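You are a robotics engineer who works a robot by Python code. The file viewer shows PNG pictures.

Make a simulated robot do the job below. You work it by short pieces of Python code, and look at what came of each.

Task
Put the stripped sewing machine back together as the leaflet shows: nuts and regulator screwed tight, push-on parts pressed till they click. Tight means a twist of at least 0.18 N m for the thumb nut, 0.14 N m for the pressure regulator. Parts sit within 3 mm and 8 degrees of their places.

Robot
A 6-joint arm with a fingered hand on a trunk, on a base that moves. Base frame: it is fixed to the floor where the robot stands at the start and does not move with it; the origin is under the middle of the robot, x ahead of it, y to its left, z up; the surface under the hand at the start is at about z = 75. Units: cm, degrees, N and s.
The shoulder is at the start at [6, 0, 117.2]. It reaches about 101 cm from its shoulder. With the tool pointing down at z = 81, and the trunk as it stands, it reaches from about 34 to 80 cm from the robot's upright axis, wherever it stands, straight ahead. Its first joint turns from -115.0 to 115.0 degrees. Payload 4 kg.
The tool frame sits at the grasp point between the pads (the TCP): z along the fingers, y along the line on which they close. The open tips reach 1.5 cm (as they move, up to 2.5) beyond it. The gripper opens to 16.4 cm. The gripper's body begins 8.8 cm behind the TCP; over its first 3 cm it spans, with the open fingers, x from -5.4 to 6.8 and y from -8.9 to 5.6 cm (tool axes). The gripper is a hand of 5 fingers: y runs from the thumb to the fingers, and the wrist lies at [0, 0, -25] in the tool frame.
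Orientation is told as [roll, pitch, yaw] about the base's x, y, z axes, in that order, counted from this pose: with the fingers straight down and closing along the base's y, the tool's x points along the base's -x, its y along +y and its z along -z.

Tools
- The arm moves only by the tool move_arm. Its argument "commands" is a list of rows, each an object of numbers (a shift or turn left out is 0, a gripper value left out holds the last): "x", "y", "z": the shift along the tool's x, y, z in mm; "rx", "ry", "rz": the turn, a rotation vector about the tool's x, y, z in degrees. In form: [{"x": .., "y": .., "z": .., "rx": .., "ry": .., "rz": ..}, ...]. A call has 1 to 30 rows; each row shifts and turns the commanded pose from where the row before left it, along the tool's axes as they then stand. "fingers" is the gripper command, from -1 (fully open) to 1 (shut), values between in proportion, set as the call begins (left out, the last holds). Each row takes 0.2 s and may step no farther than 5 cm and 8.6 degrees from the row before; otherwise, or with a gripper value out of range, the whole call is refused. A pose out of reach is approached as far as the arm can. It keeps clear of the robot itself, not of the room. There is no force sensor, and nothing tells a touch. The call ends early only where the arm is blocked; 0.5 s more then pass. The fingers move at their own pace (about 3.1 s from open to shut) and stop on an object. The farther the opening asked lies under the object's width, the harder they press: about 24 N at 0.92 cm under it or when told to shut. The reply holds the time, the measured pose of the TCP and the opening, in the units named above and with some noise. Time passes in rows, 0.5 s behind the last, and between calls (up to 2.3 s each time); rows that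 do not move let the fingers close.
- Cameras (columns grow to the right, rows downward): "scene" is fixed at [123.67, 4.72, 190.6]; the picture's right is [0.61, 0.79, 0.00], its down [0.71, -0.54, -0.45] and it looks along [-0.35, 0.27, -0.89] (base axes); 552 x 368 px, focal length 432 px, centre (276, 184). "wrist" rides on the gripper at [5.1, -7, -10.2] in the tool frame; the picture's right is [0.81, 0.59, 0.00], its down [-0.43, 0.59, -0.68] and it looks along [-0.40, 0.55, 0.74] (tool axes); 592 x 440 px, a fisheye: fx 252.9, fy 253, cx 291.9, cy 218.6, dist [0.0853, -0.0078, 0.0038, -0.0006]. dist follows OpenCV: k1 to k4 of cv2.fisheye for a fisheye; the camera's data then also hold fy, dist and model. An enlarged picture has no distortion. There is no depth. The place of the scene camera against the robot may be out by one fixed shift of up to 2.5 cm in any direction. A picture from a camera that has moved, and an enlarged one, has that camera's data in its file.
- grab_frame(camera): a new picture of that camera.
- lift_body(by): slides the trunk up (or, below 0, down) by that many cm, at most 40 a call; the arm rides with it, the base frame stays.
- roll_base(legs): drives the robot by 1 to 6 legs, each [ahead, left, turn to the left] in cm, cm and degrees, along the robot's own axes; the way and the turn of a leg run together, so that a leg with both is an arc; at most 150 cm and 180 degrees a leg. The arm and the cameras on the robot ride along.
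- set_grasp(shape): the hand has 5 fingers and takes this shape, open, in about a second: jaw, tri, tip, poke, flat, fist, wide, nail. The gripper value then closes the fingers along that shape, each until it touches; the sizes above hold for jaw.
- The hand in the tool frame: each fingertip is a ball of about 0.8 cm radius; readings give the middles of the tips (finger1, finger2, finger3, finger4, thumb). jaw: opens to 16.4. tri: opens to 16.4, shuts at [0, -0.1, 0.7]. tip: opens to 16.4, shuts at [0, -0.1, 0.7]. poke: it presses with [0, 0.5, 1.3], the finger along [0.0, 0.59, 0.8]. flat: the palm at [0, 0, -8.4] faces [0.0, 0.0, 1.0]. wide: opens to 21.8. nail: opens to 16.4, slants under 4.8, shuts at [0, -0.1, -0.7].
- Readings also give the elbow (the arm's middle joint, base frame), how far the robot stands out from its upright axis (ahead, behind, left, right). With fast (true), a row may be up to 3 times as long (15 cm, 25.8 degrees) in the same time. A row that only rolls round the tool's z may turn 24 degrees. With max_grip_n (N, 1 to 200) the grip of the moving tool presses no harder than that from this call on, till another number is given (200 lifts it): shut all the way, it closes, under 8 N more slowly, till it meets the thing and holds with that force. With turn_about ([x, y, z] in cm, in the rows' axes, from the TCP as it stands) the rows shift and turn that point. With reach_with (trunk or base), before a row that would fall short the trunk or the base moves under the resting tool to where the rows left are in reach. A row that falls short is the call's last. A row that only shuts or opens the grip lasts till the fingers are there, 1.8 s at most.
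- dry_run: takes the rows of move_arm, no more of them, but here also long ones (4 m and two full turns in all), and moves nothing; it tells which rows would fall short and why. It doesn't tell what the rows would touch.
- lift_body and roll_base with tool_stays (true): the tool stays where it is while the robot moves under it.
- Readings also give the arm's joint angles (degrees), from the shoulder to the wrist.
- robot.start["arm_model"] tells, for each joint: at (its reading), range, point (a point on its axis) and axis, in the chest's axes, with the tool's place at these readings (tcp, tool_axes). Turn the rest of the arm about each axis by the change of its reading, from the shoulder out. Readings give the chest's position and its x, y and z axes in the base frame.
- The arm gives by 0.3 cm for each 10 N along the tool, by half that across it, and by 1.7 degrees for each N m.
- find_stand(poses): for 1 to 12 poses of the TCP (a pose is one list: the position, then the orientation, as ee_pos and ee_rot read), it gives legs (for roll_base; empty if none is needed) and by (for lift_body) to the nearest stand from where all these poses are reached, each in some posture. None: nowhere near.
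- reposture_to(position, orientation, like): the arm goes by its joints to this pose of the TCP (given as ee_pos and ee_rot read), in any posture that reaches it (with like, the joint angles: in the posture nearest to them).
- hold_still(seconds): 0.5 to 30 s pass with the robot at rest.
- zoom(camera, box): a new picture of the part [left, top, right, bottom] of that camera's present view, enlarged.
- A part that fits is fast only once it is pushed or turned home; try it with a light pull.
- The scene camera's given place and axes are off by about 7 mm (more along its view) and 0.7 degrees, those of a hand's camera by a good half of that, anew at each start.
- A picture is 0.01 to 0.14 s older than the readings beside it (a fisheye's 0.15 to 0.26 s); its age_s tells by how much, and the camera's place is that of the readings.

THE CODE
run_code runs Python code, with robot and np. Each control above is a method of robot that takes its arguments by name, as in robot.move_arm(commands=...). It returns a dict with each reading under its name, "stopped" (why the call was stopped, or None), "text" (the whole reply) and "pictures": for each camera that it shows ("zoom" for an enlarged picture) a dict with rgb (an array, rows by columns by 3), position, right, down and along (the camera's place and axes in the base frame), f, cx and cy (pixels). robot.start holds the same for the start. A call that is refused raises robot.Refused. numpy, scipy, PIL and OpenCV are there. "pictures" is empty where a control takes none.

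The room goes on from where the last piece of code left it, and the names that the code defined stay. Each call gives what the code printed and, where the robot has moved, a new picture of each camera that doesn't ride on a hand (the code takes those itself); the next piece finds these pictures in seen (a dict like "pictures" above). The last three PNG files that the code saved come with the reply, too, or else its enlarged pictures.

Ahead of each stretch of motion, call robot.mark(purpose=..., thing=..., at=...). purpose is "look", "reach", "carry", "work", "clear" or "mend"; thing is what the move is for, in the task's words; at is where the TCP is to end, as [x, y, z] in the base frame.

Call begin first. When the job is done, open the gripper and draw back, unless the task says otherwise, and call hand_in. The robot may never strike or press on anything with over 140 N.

Request:
begin()

```text
The code runs in /workdir/runs/start0.
time: 0.0
ee_pos: [47.78, 24.98, 121.36]
ee_rot: [-0.1, 0.0, 0.0]
width: 16.42
shape: jaw
fingertips: [[8.5, -2.85, 0.63], [5.27, 7.3, 0.66], [-5.32, 7.34, 0.75], [-8.5, -2.78, 0.77], [0.06, -8.92, 0.66]]
joint angles: [-30.7, 6.9, 0.0, 96.0, 0.0, 77.0, -59.3]
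elbow: [12.98, 4.05, 151.71]
trunk travel left (down, up): [-70.0, 29.0]
robot x, y, heading: [-0.29, 0.04, -0.1]
stands out: [57.4, 30.8, 33.4, 30.8]
chest position: [0.1, 0.18, 117.09]
chest axes: [[1.0, 0.0, -0.0009], [0.0, 1.0, -0.0016], [0.0009, 0.0016, 1.0]]
at 0 s; pictures: scene
```

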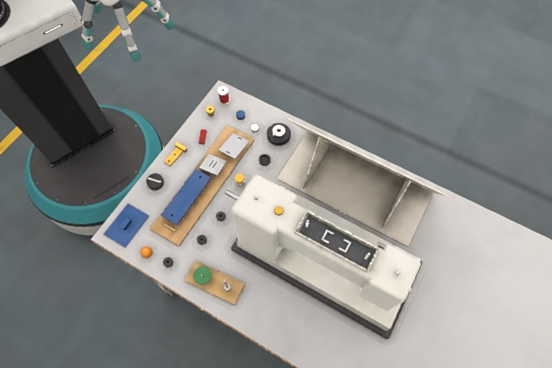

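```python
import pprint, PIL.Image as I, cv2
for k,v in robot.start.items():
    if k!='pictures': print(k, v)
p=robot.start['pictures']
for c in p: print(c,{k:v for k,v in p[c].items() if k!='rgb'})
def save(pic,n,s=1):
    im=I.fromarray(pic['rgb'].astype(np.uint8))
    if s!=1: im=im.resize((int(im.width*s),int(im.height*s)),I.LANCZOS)
    im.save(n)
r=robot.zoom(camera='scene',box=[80,70,310,310]); save(r['pictures']['zoom'],'a.png'); print({k:v for k,v in r['pictures']['zoom'].items() if k!='rgb'}, r['pictures']['zoom']['rgb'].shape)
r=robot.zoom(camera='scene',box=[220,100,460,345]); save(r['pictures']['zoom'],'b.png')
r=robot.grab_frame(camera='wrist'); save(r['pictures']['wrist'],'c.png');print({k:v for k,v in r['pictures']['wrist'].items() if k!='rgb'})
```

```text
stopped None
text time: 0.0
ee_pos: [47.78, 24.98, 121.36]
ee_rot: [-0.1, 0.0, 0.0]
width: 16.42
shape: jaw
fingertips: [[8.5, -2.85, 0.63], [5.27, 7.3, 0.66], [-5.32, 7.34, 0.75], [-8.5, -2.78, 0.77], [0.06, -8.92, 0.66]]
joint angles: [-30.7, 6.9, 0.0, 96.0, 0.0, 77.0, -59.3]
elbow: [12.98, 4.05, 151.71]
trunk travel left (down, up): [-70.0, 29.0]
robot x, y, heading: [-0.29, 0.04, -0.1]
stands out: [57.4, 30.8, 33.4, 30.8]
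chest position: [0.1, 0.18, 117.09]
chest axes: [[1.0, 0.0, -0.0009], [0.0, 1.0, -0.0016], [0.0009, 0.0016, 1.0]]
time 0.0
ee_pos [47.78, 24.98, 121.36]
ee_rot [-0.1, 0.0, 0.0]
width 16.42
shape jaw
fingertips [[8.5, -2.85, 0.63], [5.27, 7.3, 0.66], [-5.32, 7.34, 0.75], [-8.5, -2.78, 0.77], [0.06, -8.92, 0.66]]
joint angles [-30.7, 6.9, 0.0, 96.0, 0.0, 77.0, -59.3]
elbow [12.98, 4.05, 151.71]
trunk travel left (down, up) [-70.0, 29.0]
robot x, y, heading [-0.29, 0.04, -0.1]
stands out [57.4, 30.8, 33.4, 30.8]
chest position [0.1, 0.18, 117.09]
chest axes [[1.0, 0.0, -0.0009], [0.0, 1.0, -0.0016], [0.0009, 0.0016, 1.0]]
arm_model {'at': [-30.74, 6.95, 0.0, 96.04, 0.03, 76.99, -59.26], 'range': [[-112.0, 112.0], [-18.0, 155.0], [0.0, 0.0], [2.0, 147.0], [-164.0, 164.0], [-81.0, 81.0], [-172.0, 172.0]], 'point': [[5.9, -0.17, -9.96], [5.89, -0.19, 0.04], [6.99, 0.45, 10.55], [12.85, 3.92, 34.6], [24.44, 10.81, 35.51], [47.47, 24.51, 29.37], [47.47, 24.52, 22.37]], 'axis': [[0.0009, 0.0016, -1.0], [-0.5112, 0.8595, 0.0009], [0.0, 0.0, 0.0], [-0.5112, 0.8595, 0.0009], [0.8377, 0.4985, -0.2232], [-0.5111, 0.8595, 0.0014], [0.001, 0.0022, -1.0]], 'slides': [False, False, False, False, False, False, False], 'tcp': [47.49, 24.56, 4.37], 'tool_axes': [[-1.0, 0.0, -0.001], [0.0, 1.0, 0.0022], [0.001, 0.0022, -1.0]]}
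scene {'position': array([123.67,   4.72, 190.6 ]), 'right': array([0.6077, 0.7941, 0.    ]), 'down': array([ 0.7104, -0.5437, -0.4468]), 'along': array([-0.3549,  0.2716, -0.8946]), 'f': 432.0, 'cx': 276.0, 'cy': 184.0, 'age_s': 0.091}
wrist {'position': array([ 42.73,  17.83, 131.49]), 'right': array([-8.090e-01,  5.878e-01,  7.000e-04]), 'down': array([0.4333, 0.5957, 0.6763]), 'along': array([ 0.3971,  0.5475, -0.7366]), 'f': 252.9, 'cx': 291.9, 'cy': 218.6, 'fy': 253.0, 'dist': array([ 0.0853, -0.0078,  0.0038, -0.0006]), 'model': 'fisheye', 'age_s': 0.168}
{'position': array([123.67,   4.72, 190.6 ]), 'right': array([0.6077, 0.7941, 0.    ]), 'down': array([ 0.7104, -0.5437, -0.4468]), 'along': array([-0.3549,  0.2716, -0.8946]), 'f': 662.4, 'cx': 400.2, 'cy': 174.8, 'age_s': 0.091} (368, 552, 3)
{'position': array([ 42.73,  17.83, 131.49]), 'right': array([-8.090e-01,  5.878e-01,  7.000e-04]), 'down': array([0.4333, 0.5957, 0.6763]), 'along': array([ 0.3971,  0.5475, -0.7366]), 'f': 252.9, 'cx': 291.9, 'cy': 218.6, 'fy': 253.0, 'dist': array([ 0.0853, -0.0078,  0.0038, -0.0006]), 'model': 'fisheye', 'age_s': 0.168}
at 0 s; pictures: a.png, b.png, c.png
```

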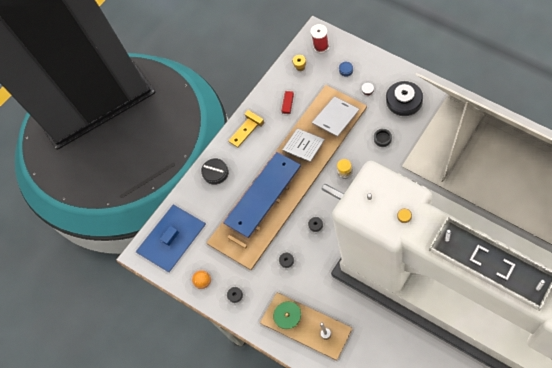

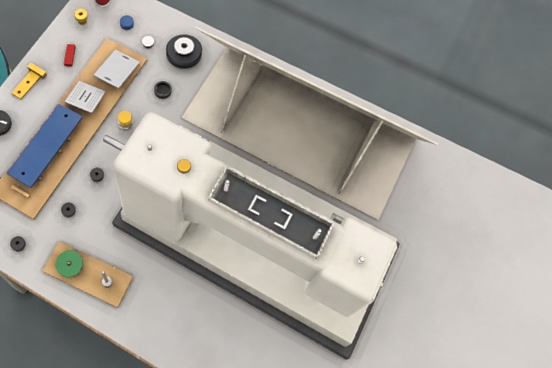

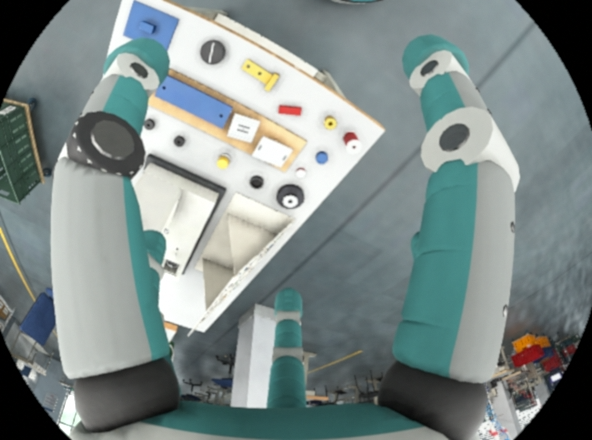

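```python
S=robot.start['pictures']['scene']
def ray(pic,u,v):
    x=(u-pic['cx'])/pic['f']; y=(v-pic['cy'])/pic.get('fy',pic['f'])
    if pic.get('model')=='fisheye':
        td=np.hypot(x,y); th=td; k=pic['dist']
        for _ in range(30):
            g=th*(1+k[0]*th**2+k[1]*th**4+k[2]*th**6+k[3]*th**8)-td
            dg=1+3*k[0]*th**2+5*k[1]*th**4+7*k[2]*th**6+9*k[3]*th**8
            th-=g/dg
        d=np.array(pic['along'])*np.cos(th)+np.sin(th)*(x*np.array(pic['right'])+y*np.array(pic['down']))/max(td,1e-9)
    else:
        d=np.array(pic['along'])+x*np.array(pic['right'])+y*np.array(pic['down'])
    return np.array(pic['position'],float), d/np.linalg.norm(d)
def hit(pic,u,v,z):
    o,d=ray(pic,u,v); return o+d*(z-o[2])/d[2]
def proj(pic,P):
    q=np.array(P,float)-pic['position']; x=q@pic['right']; y=q@pic['down']; z=q@pic['along']
    if pic.get('model')=='fisheye':
        r=np.hypot(x,y); th=np.arctan2(r,z); k=pic['dist']
        td=th*(1+k[0]*th**2+k[1]*th**4+k[2]*th**6+k[3]*th**8)
        return np.array([pic['cx']+pic['f']*td*x/r,pic['cy']+pic['fy']*td*y/r])
    return np.array([pic['cx']+pic['f']*x/z,pic['cy']+pic['f']*y/z])
np.set_printoptions(precision=2,suppress=True,linewidth=160)
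for n,uv in dict(c1=(219,80),c2=(92,238),e1=(295,368),e2=(552,245),m1=(232,248),m2=(388,337),m3=(421,262),st1=(279,178),st2=(409,246)).items(): print(n,hit(S,*uv,75))
def Z(cam,box,n,s=2):
    r=robot.zoom(camera=cam,box=list(box)); p=r['pictures']['zoom']; save(p,n,s); return p
za=Z('scene',[180,75,318,167],'a.png'); zb=Z('scene',[120,130,258,222],'b.png'); zc=Z('scene',[95,195,260,305],'c.png')
```

```text
c1 [34.65 48.45 75.  ]
c2 [ 59.82 -11.65  75.  ]
e1 [120.94  12.71  75.  ]
e2 [139.8   89.48  75.  ]
m1 [86.19 17.98 75.  ]
m2 [129.63  36.    75.  ]
m3 [120.98  56.87  75.  ]
st1 [76.75 41.76 75.  ]
st2 [115.73  57.54  75.  ]
at 0 s; pictures: a.png, b.png, c.png
```

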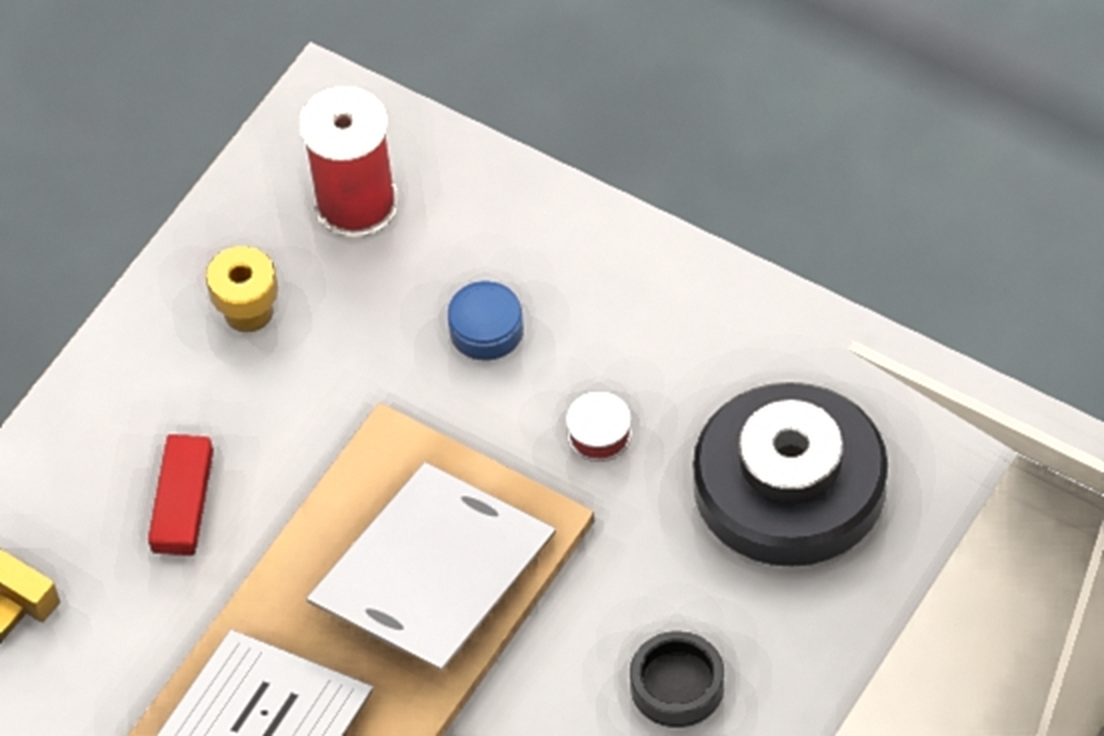

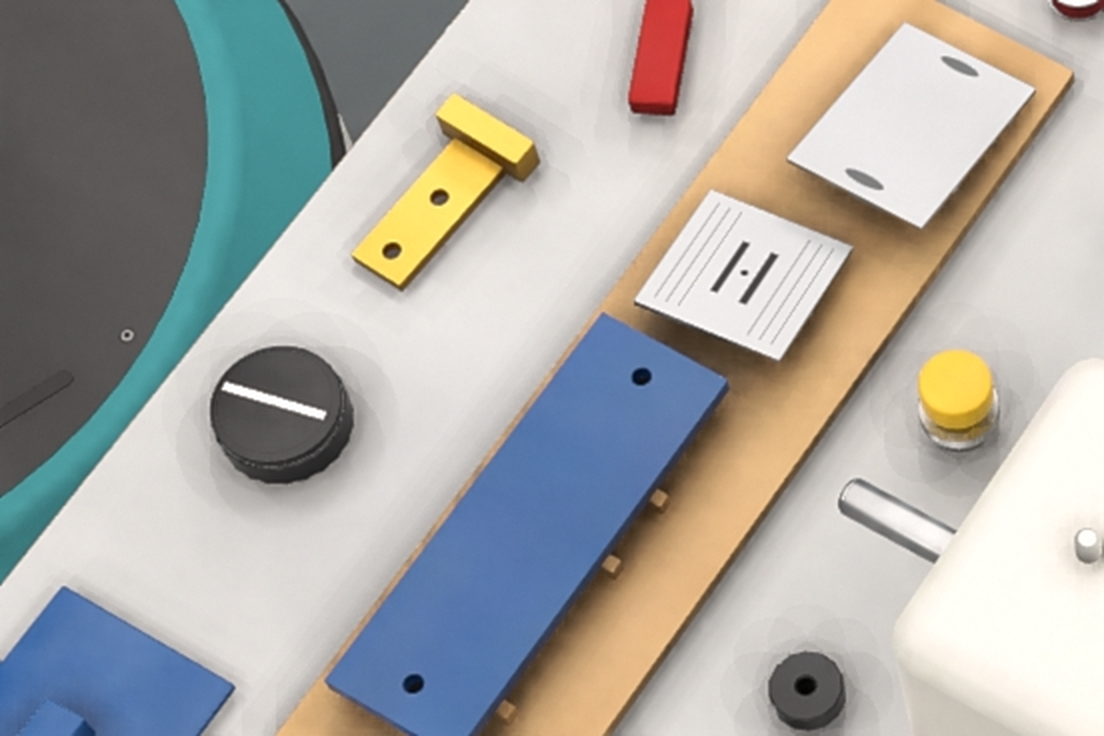

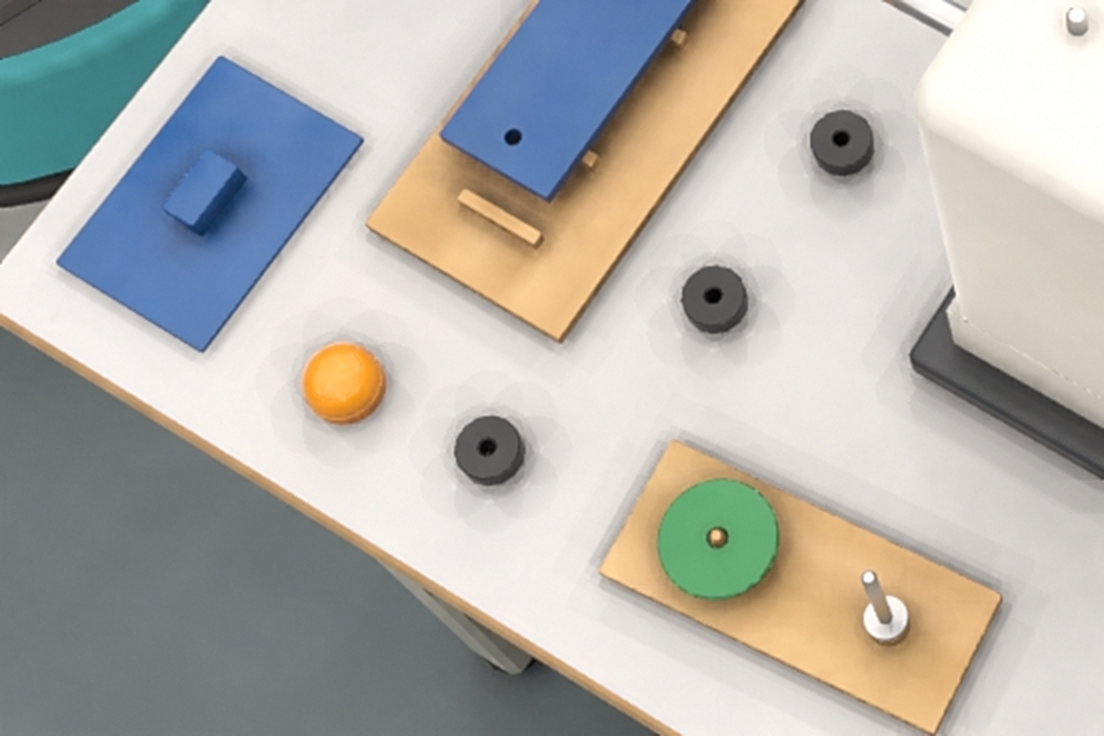

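```python
za=Z('scene',[215,160,335,280],'a.png'); zb=Z('scene',[290,195,440,345],'b.png'); zc=Z('scene',[270,105,460,255],'c.png')
```

```text
at 0 s; pictures: a.png, b.png, c.png
```

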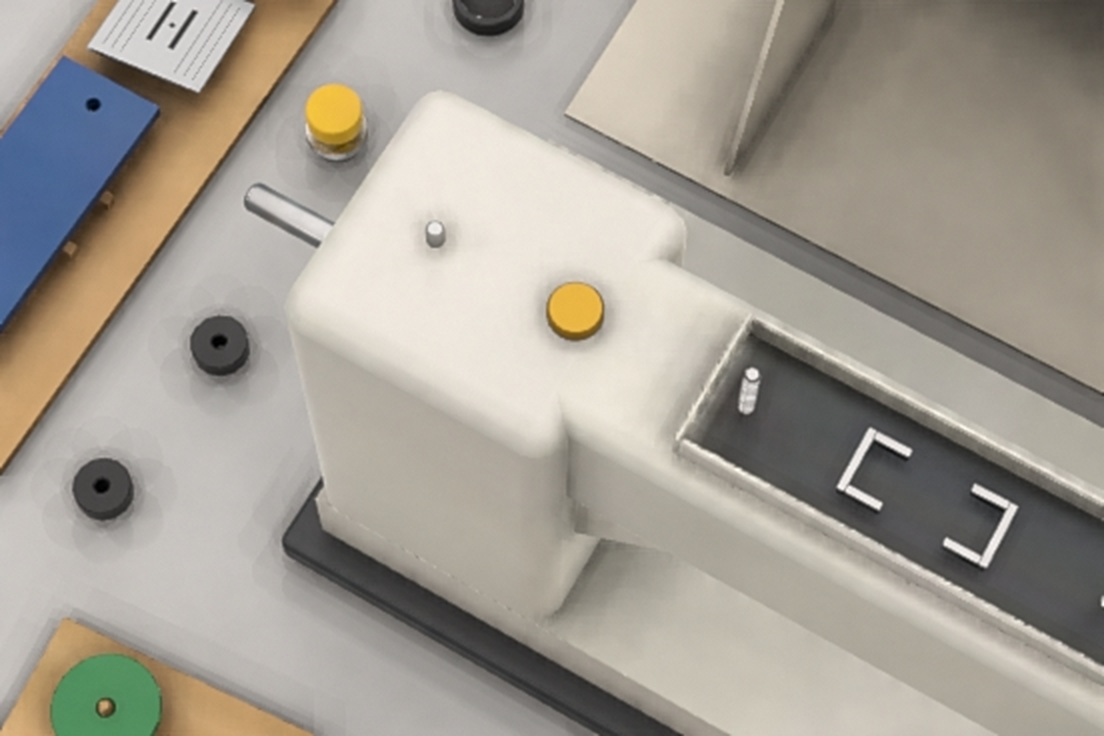

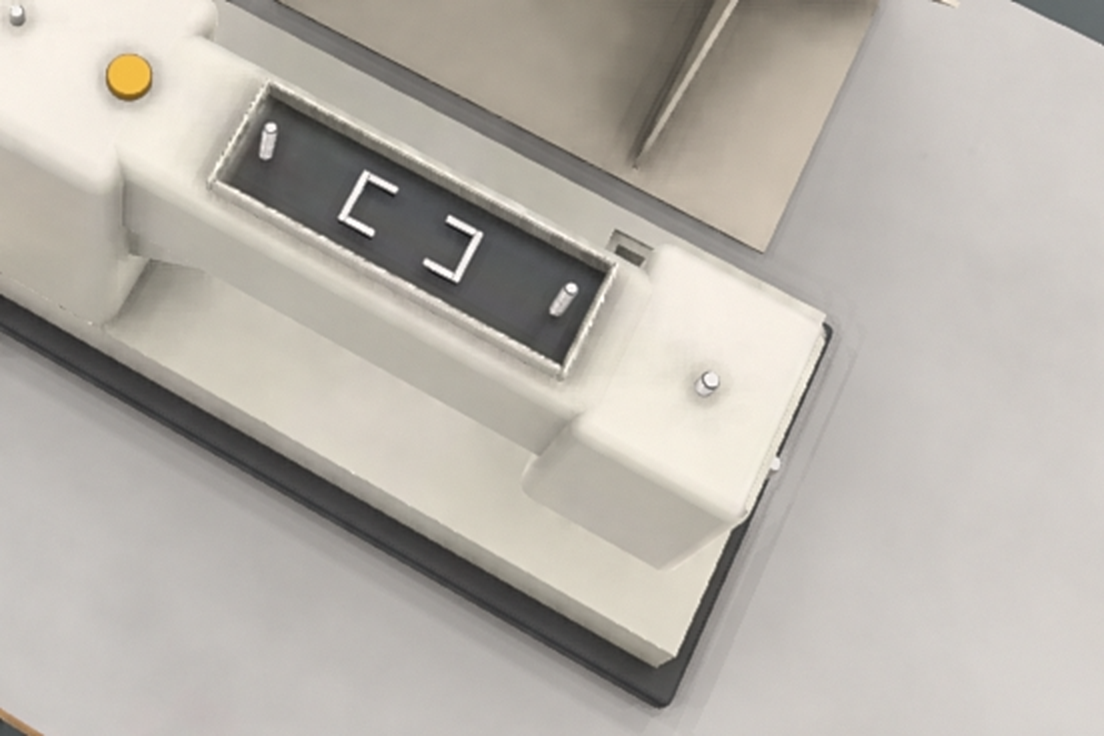

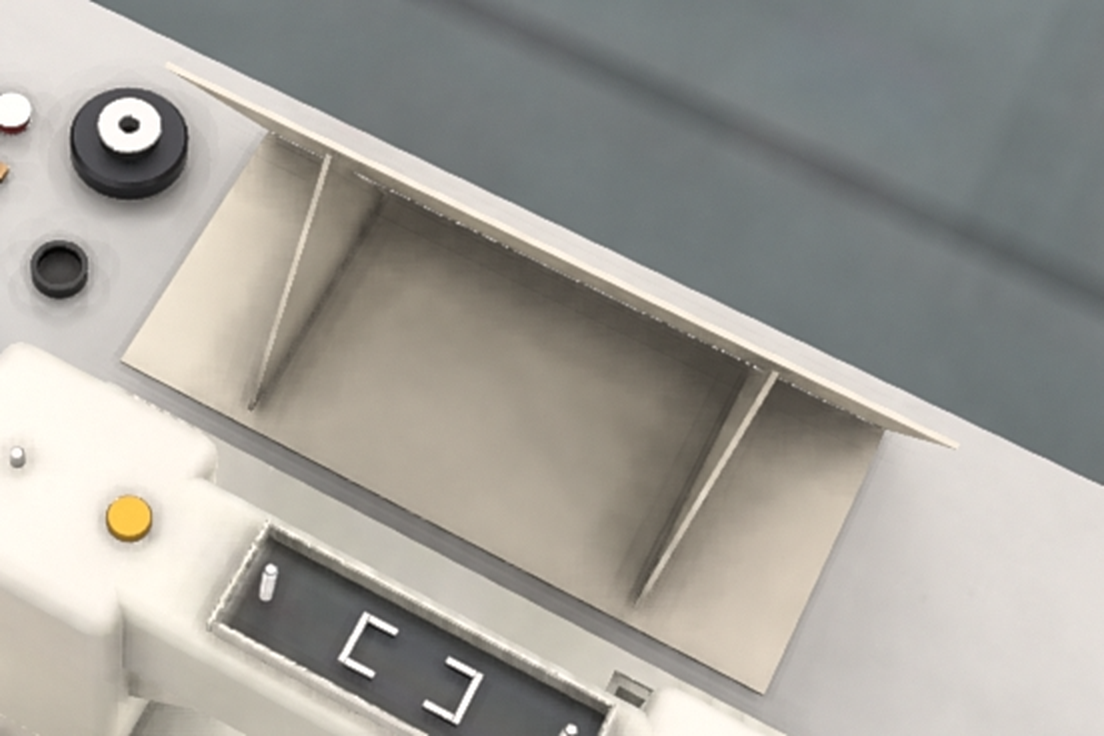

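```python
za=Z('wrist',[130,140,330,340],'a.png'); zb=Z('wrist',[180,250,420,420],'b.png'); zc=Z('wrist',[130,20,390,220],'c.png')
```

```text
at 0 s; pictures: a.png, b.png, c.png
```

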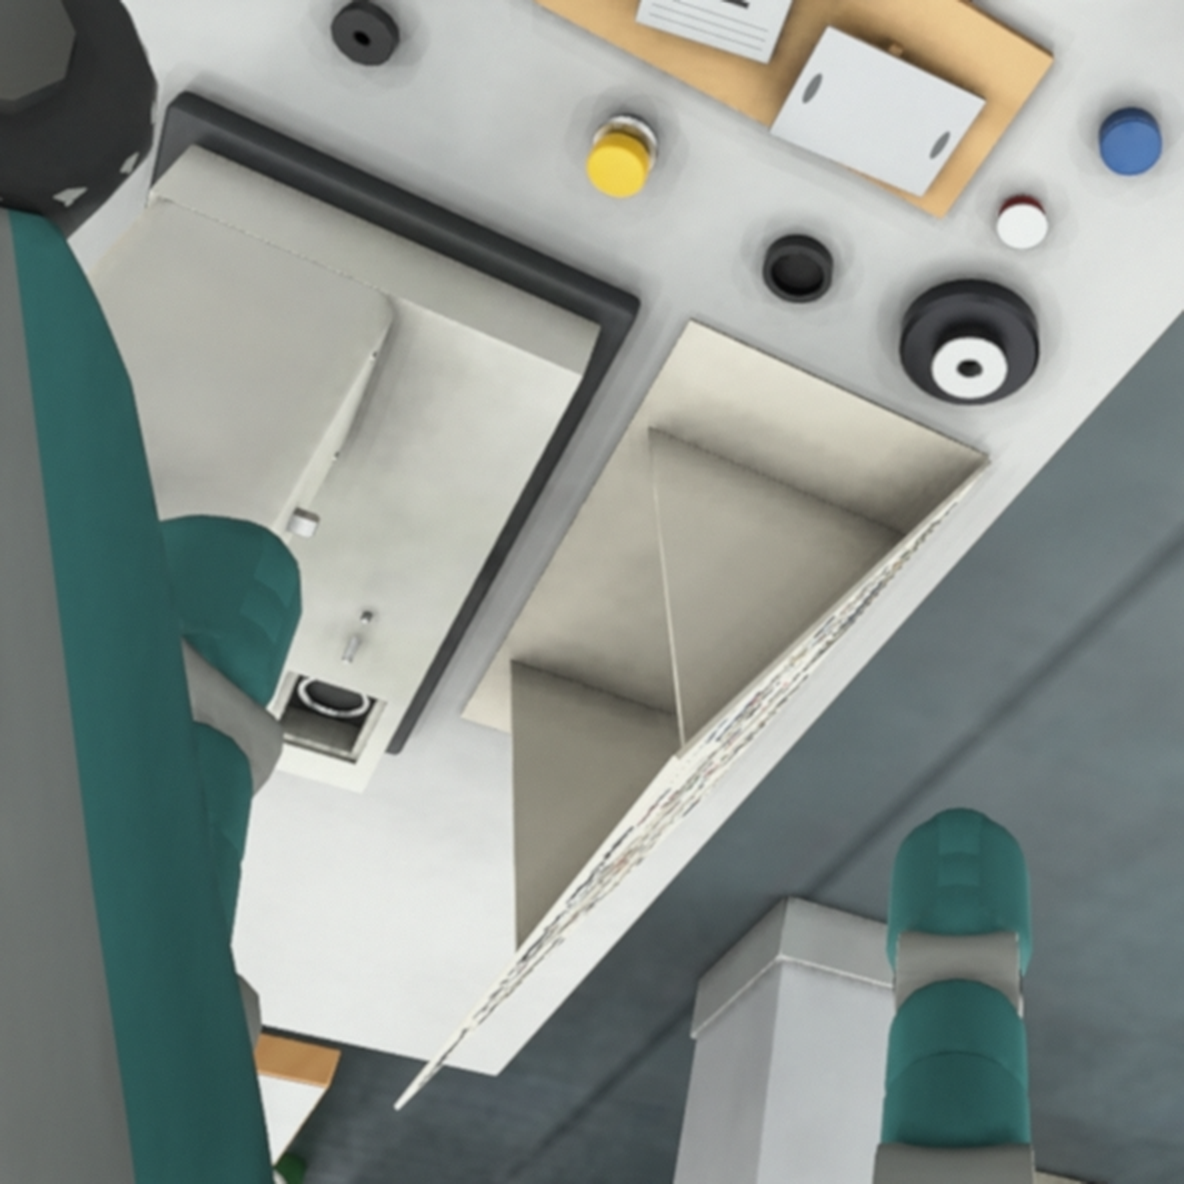

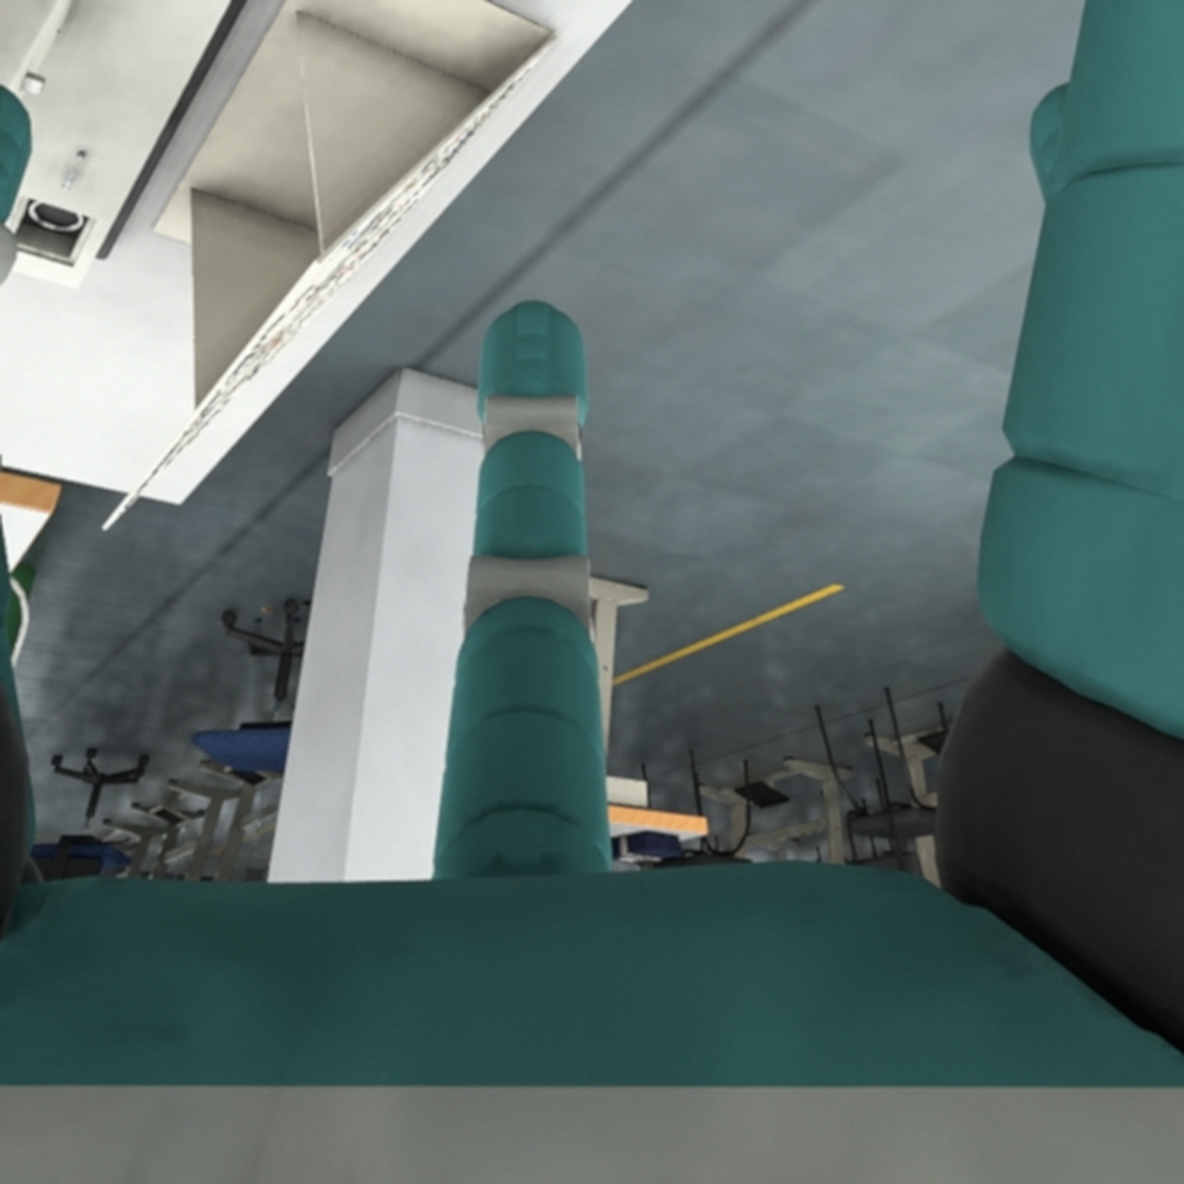

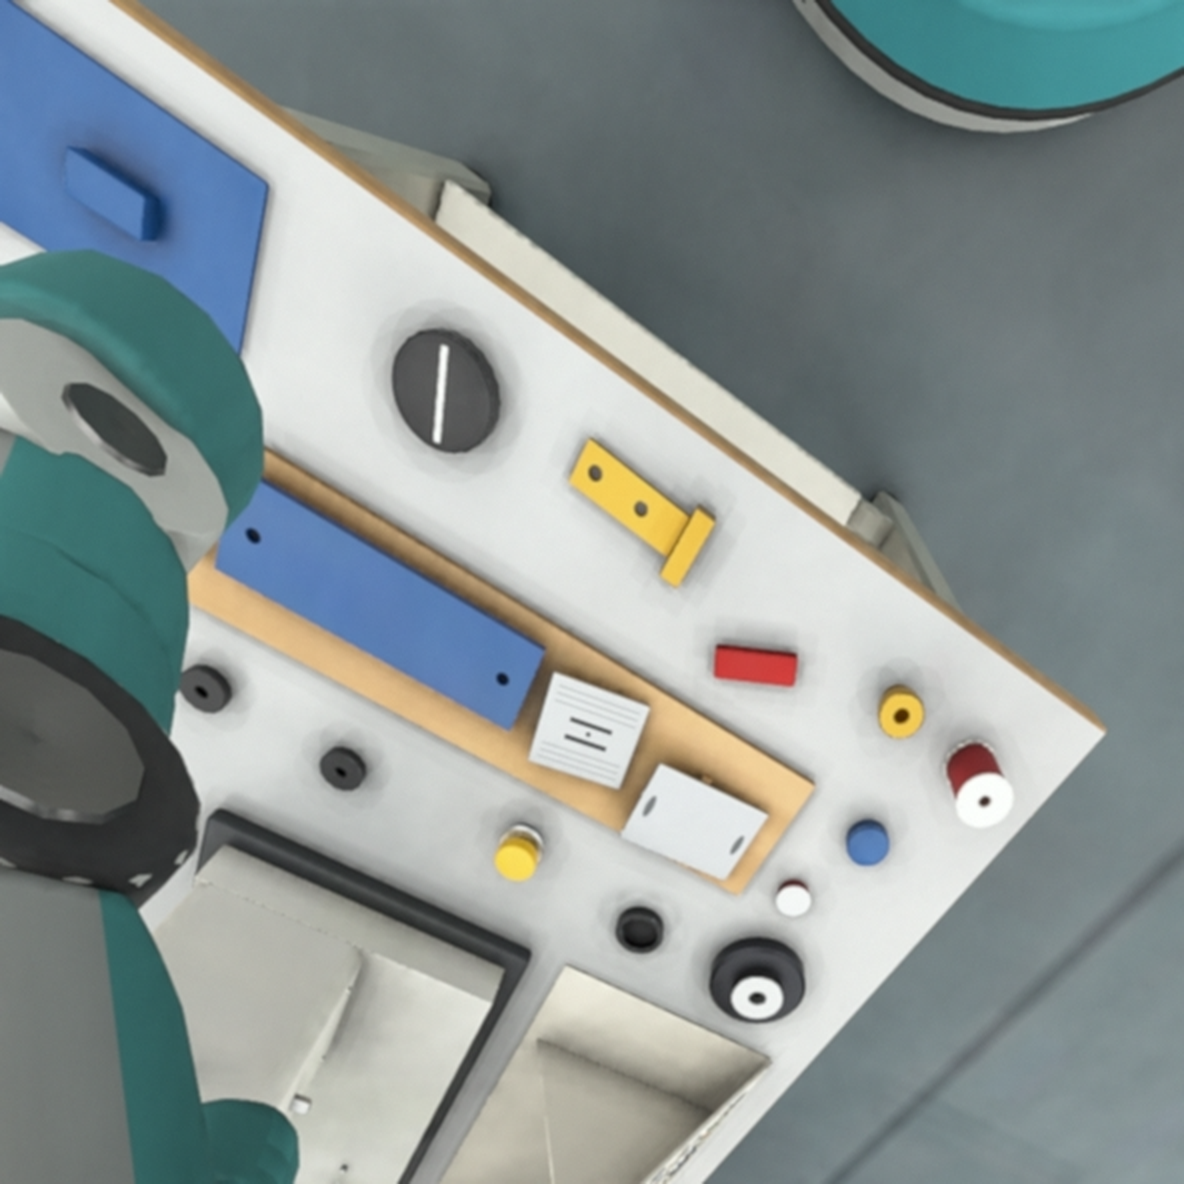

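```python
from scipy.spatial.transform import Rotation as Rot, Slerp
from scipy.optimize import least_squares
R0=np.diag([-1.,1,-1])
def rpy2R(r): return Rot.from_euler('xyz',r,degrees=True).as_matrix()@R0
def R2rpy(R): return Rot.from_matrix(R@R0).as_euler('xyz',degrees=True)
def rv(v): return Rot.from_rotvec(np.radians(np.array(v,float))).as_matrix()
def Rz(a): return rv([0,0,a])
AM=robot.start['arm_model']
def fk(q):
    R=np.eye(3); t=np.zeros(3); pts=[]
    for i in range(7):
        pts.append(R@np.array(AM['point'][i])+t)
        if i==2: continue
        a=np.array(AM['axis'][i]); a=a/np.linalg.norm(a); p=np.array(AM['point'][i])
        Ri=rv(a*(q[i]-AM['at'][i])); t=t+R@(p-Ri@p); R=R@Ri
    return R@np.array(AM['tcp'])+t, R@np.array(AM['tool_axes']).T, pts
LO=np.array([r[0] for r in AM['range']]); HI=np.array([r[1] for r in AM['range']])
IDX=[0,1,3,4,5,6]
def ik(P,R,chest,head,q0):
    Rc=Rz(head); Pl=Rc.T@(np.array(P)-chest); Rl=Rc.T@R
    def f(x):
        q=np.zeros(7); q[IDX]=x; p,r,_=fk(q)
        return np.r_[p-Pl, 20*Rot.from_matrix(r@Rl.T).as_rotvec()]
    x0=np.clip(np.array(q0,float)[IDX],LO[IDX]+.1,HI[IDX]-.1)
    s=least_squares(f,x0,bounds=(LO[IDX],HI[IDX])); q=np.zeros(7); q[IDX]=s.x
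    return q,np.linalg.norm(s.fun)
last=dict(robot.start)
cmdP=np.array(last['ee_pos'],float); cmdR=rpy2R([0,0,0])
def rows_for(path,P0=None,Rs=None):
    P=cmdP.copy() if P0 is None else P0; R=cmdR.copy() if Rs is None else Rs; rows=[]
    for p,r in path:
        d=R.T@(p-P)*10; w=np.degrees(Rot.from_matrix(R.T@r).as_rotvec())
        rows.append(dict(x=float(d[0]),y=float(d[1]),z=float(d[2]),rx=float(w[0]),ry=float(w[1]),rz=float(w[2]))); P,R=p,r
    return rows
def seg(P0,Ra,P1,Rb,v=4.0,w=7.5,ease=True):
    ang=np.degrees(Rot.from_matrix(Ra.T@Rb).magnitude()); L=np.linalg.norm(P1-P0)
    n=max(L/v,ang/w,1e-6)
    if ease and n>2:
        N=int(np.ceil(n+1)); sp=np.ones(N); sp[0]=sp[-1]=.5; s=np.cumsum(sp)/sp.sum()
    else:
        N=int(np.ceil(n)); s=np.arange(1,N+1)/N
    wv=Rot.from_matrix(Ra.T@Rb).as_rotvec()
    return [(P0+(P1-P0)*k, Ra@Rot.from_rotvec(wv*k).as_matrix()) for k in s]
TH=21.6
U=np.array([np.cos(np.radians(TH)),np.sin(np.radians(TH)),0]); V=np.array([-U[1],U[0],0]); ZZ=np.array([0,0,1.])
def W(u,v,z): return u*U+v*V+z*ZZ
def T(P): return np.array([P@U,P@V,P[2]])
chest=np.array(last['chest position']); 
for P,r in [([50,60,112],[10,0,-62]),([50,62,112],[20,0,0]),([48,66,112],[0,0,-62]),([48,66,114],[0,-15,-62]),([48,66,114],[10,-15,-62]),([48,66,114],[-10,-15,-62])]:
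    R=rpy2R(r); q,e=ik(P,R,chest,0,last['joint angles']); cam=np.array(P)+R@np.array([5.1,-7,-10.2]); al=R@np.array([-.4,.55,.74])
    d=W(107,21,88)-cam
    print(P,r,q,round(e,2),'cam',T(cam),'z',R[:,2],'in cam',R.T@d/np.linalg.norm(d))
```

```text
[50, 60, 112] [10, 0, -62] [-55.28  51.27   0.    43.76  -4.71  76.21  28.05] 0.0 cam [ 59.4   41.48 120.83] z [ 0.15  0.08 -0.98] in cam [-0.42  0.63  0.65]
[50, 62, 112] [20, 0, 0] [-50.54  47.79   0.    51.35  13.76  65.9  -43.43] 0.0 cam [ 60.86  31.76 119.19] z [ 0.    0.34 -0.94] in cam [-0.83 -0.07  0.56]
[48, 66, 112] [0, 0, -62] [-57.53  59.18   0.    30.72  -0.    81.    29.53] 3.65 cam [ 61.4   47.98 122.2 ] z [ 0.  0. -1.] in cam [-0.51  0.67  0.54]
[48, 66, 114] [0, -15, -62] [-61.54  56.32   0.    34.67 -13.16  81.    32.84] 6.4 cam [ 61.13  50.43 122.53] z [ 0.12 -0.23 -0.97] in cam [-0.38  0.66  0.65]
[48, 66, 114] [10, -15, -62] [-63.17  57.9    0.    32.01 -18.42  81.    33.79] 3.73 cam [ 59.51  49.9  121.21] z [ 0.27 -0.14 -0.95] in cam [-0.37  0.56  0.74]
[48, 66, 114] [-10, -15, -62] [-59.92  55.01   0.    37.16  -7.92  81.    32.42] 9.08 cam [ 62.96  50.92 123.56] z [-0.03 -0.31 -0.95] in cam [-0.38  0.74  0.56]
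at 0 s; pictures: none, as the robot has not moved
```

```python
def status(r):
    global last
    last=r
    R=rpy2R(r['ee_rot']); e=np.array(r['ee_pos'])-cmdP
    print('t',r['time'],'stop',r['stopped'],'T',T(np.array(r['ee_pos'])),'err(uvz)',T(e),'rot',r['ee_rot'],'rerr',np.degrees(Rot.from_matrix(R@cmdR.T).as_rotvec()),'w',r['width'],'q',r['joint angles'])
def run(path,**kw):
    global cmdP,cmdR
    r=None
    for i in range(0,len(path),30):
        ch=path[i:i+30]; rows=rows_for(ch)
        r=robot.move_arm(commands=rows,**kw); cmdP,cmdR=ch[-1][0].copy(),ch[-1][1].copy(); status(r)
        if r['stopped']: print(r['text']); break
    return r
def dry(path):
    r=robot.dry_run(commands=rows_for(path)[:30]); print(r['text'])
P=np.array([49.5,64,110.]); R=rpy2R([12,0,-62])
print(ik(P,R,chest,0,last['joint angles']))
path=seg(cmdP,cmdR,P,R); dry(path)
```

```text
(array([-57.7 ,  59.38,   0.  ,  32.49,  -6.05,  77.85,  30.45]), np.float64(2.0949100346944665e-11))
every row is in reach
fingertips at the last pose, as now bent (base frame): [[43.0, 70.1, 108.8], [53.2, 71.9, 110.9], [58.2, 62.6, 110.9], [51.0, 55.1, 108.8], [41.7, 59.8, 107.5]]
at 0 s; pictures: scene
```

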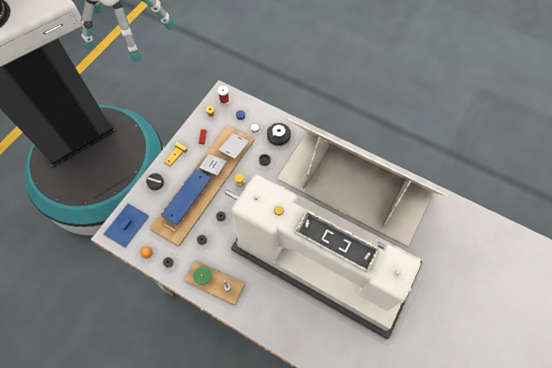

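```python
PICS={}
PICS['w0_full']=robot.grab_frame(camera='wrist')['pictures']['wrist']
for n,b in dict(a=[290,90,390,190],b=[220,110,320,210],c=[190,20,310,140],d=[130,60,250,180],e=[140,180,240,280]).items():
    PICS['w0_'+n]=robot.zoom(camera='wrist',box=b)['pictures']['zoom']
robot.mark(purpose='look',thing='leaflet',at=list(map(float,P)))
r=run(path)
w=robot.grab_frame(camera='wrist')['pictures']['wrist']; save(w,'a.png',2); PICS['w1_full']=w
print([proj(w,W(*p)) for p in [(86,28,75),(129,28,75),(86,14,101),(129,14,101)]])
```

```text
t 3.8 stop None T [ 69.48  41.18 110.12] err(uvz) [-0.11 -0.11  0.12] rot [11.8, -0.2, -61.9] rerr [-0.27  0.08  0.1 ] w 16.42 q [-57.7, 57.1, 0.0, 36.0, -6.1, 76.6, 30.5]
[array([255.4 , 146.02]), array([331.87, 236.97]), array([191.67, 283.23]), array([305.44, 326.5 ])]
at 4 s; pictures: scene, a.png
```

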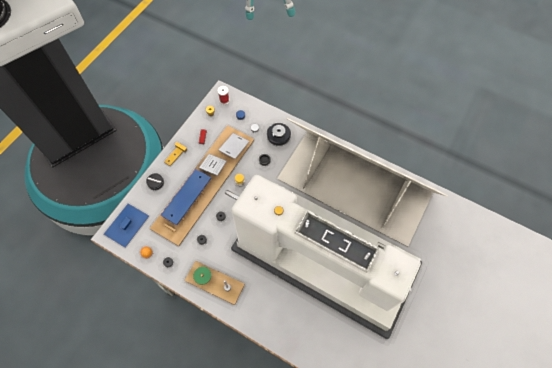

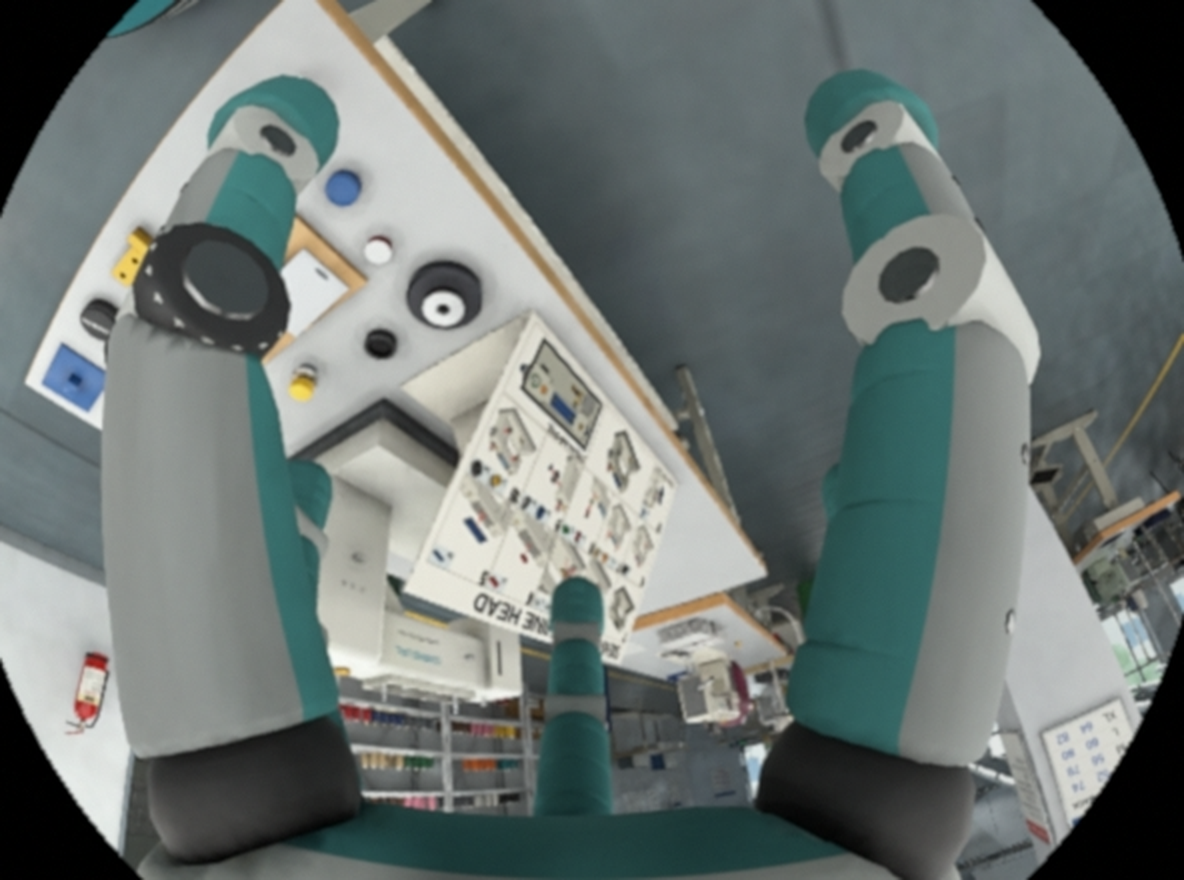

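```python
def projN(pic,Pts):
    q=Pts-pic['position']; x=q@pic['right']; y=q@pic['down']; z=q@pic['along']
    if pic.get('model')=='fisheye':
        r=np.hypot(x,y); th=np.arctan2(r,z); k=pic['dist']
        td=th*(1+k[0]*th**2+k[1]*th**4+k[2]*th**6+k[3]*th**8)
        return pic['cx']+pic['f']*td*x/r,pic['cy']+pic['fy']*td*y/r
    return pic['cx']+pic['f']*x/z,pic['cy']+pic['f']*y/z
def rectify(pics,O,A,B,w,h):
    gx,gy=np.meshgrid((np.arange(w)+.5)/w,(np.arange(h)+.5)/h)
    Pts=O+gx[...,None]*A+gy[...,None]*B
    acc=np.zeros((h,w,3)); ws=np.zeros((h,w))
    for p in pics:
        x,y=projN(p,Pts); H,Wd=p['rgb'].shape[:2]
        im=cv2.remap(p['rgb'].astype(np.float32),(x-.5).astype(np.float32),(y-.5).astype(np.float32),cv2.INTER_CUBIC)
        wt=np.clip(np.minimum(np.minimum(x-2,Wd-2-x),np.minimum(y-2,H-2-y)),0,30)*(p['f']/1000)**4
        acc+=im*wt[...,None]; ws+=wt
    return np.clip(acc/np.maximum(ws,1e-9)[...,None],0,255).astype(np.uint8)
cs=[(620/2,665/2),(408/2,592/2),(533/2,311/2),(678/2,477/2)] # TL,TR,BR,BL
rs=[ray(w,*c)[1] for c in cs]; o=w['position']
k3=(75.3-o[2])/rs[2][2]
k=np.linalg.solve(np.c_[rs[0],-rs[1],-rs[3]],-k3*rs[2])
C=[o+k[0]*rs[0],o+k[1]*rs[1],o+k3*rs[2],o+k[2]*rs[3]]
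print([T(c) for c in C])
tiles=[]
for cx,cy in [(265,185),(305,215),(245,235),(300,255),(235,280),(285,300)]:
    for _ in range(2): tiles.append(robot.zoom(camera='wrist',box=[cx-37,cy-37,cx+37,cy+37])['pictures']['zoom'])
print(tiles[0]['f'],tiles[0]['rgb'].shape)
im=rectify(tiles,C[0],C[1]-C[0],C[3]-C[0],1600,1150); I.fromarray(im).save('a.png')
```

```text
[array([130.08,  14.69, 102.85]), array([ 89.63,  13.3 , 102.01]), array([89.21, 28.65, 75.3 ]), array([129.66,  30.04,  76.14])]
1954.6 (592, 592, 3)
at 4 s; pictures: a.png
```

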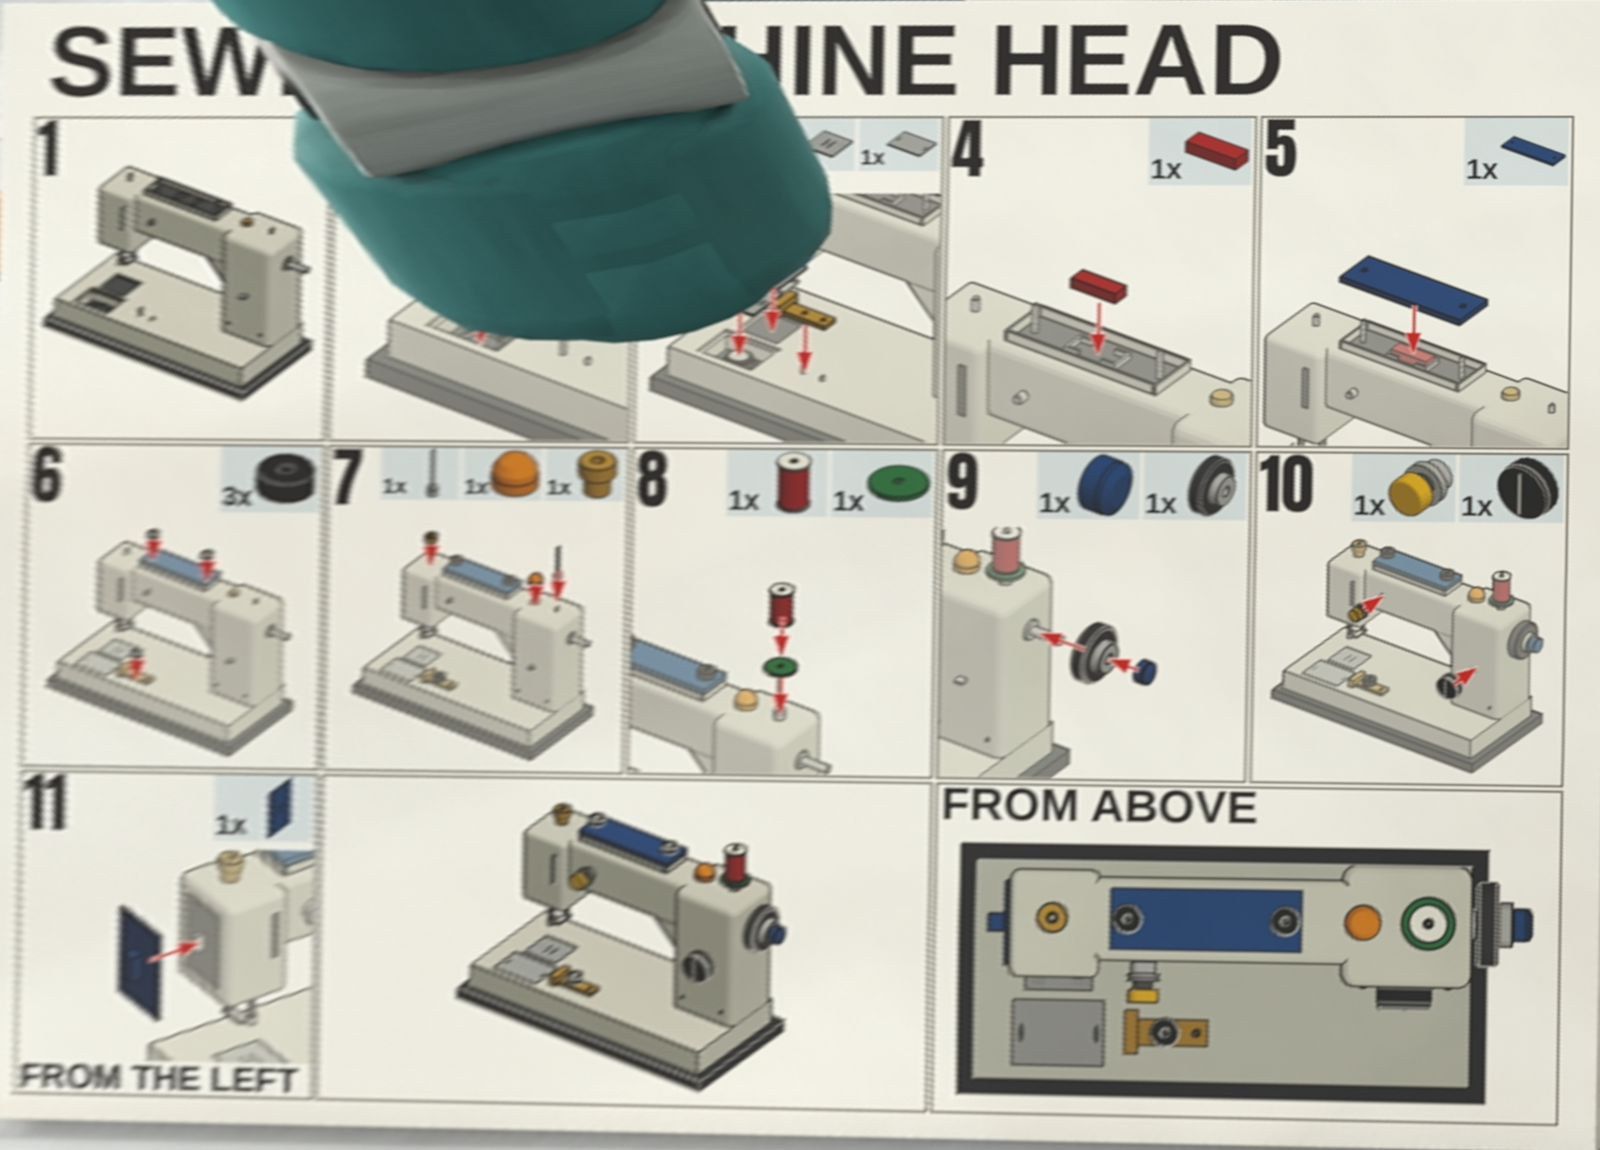

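```python
A_=C[1]-C[0]; B_=C[3]-C[0]
def panel(x0,y0,x1,y1,sc=2.2):
    O=C[0]+A_*x0/1600+B_*y0/1150; A=A_*(x1-x0)/1600; B=B_*(y1-y0)/1150
    c=proj(w,O+A/2+B/2); ts=[]
    for _ in range(4): ts.append(robot.zoom(camera='wrist',box=[c[0]-49,c[1]-49,c[0]+49,c[1]+49])['pictures']['zoom'])
    return rectify(ts,O,A,B,int((x1-x0)*sc),int((y1-y0)*sc))
I.fromarray(panel(930,780,1580,1130)).save('a.png')
I.fromarray(panel(320,440,1260,790,1.6)).save('b.png')
z=Z('wrist',[150,225,270,365],'c.png'); PICS['w1_front']=z
print([ (t['position'],t['along']) for t in tiles[:4]])
```

```text
[(array([ 38.99,  64.09, 118.54]), array([ 0.8 , -0.03, -0.61])), (array([ 38.99,  64.09, 118.54]), array([ 0.8 , -0.03, -0.61])), (array([ 38.99,  64.09, 118.54]), array([ 0.8 , -0.03, -0.61])), (array([ 38.99,  64.09, 118.54]), array([ 0.8 , -0.03, -0.61]))]
at 4 s; pictures: a.png, b.png, c.png
```

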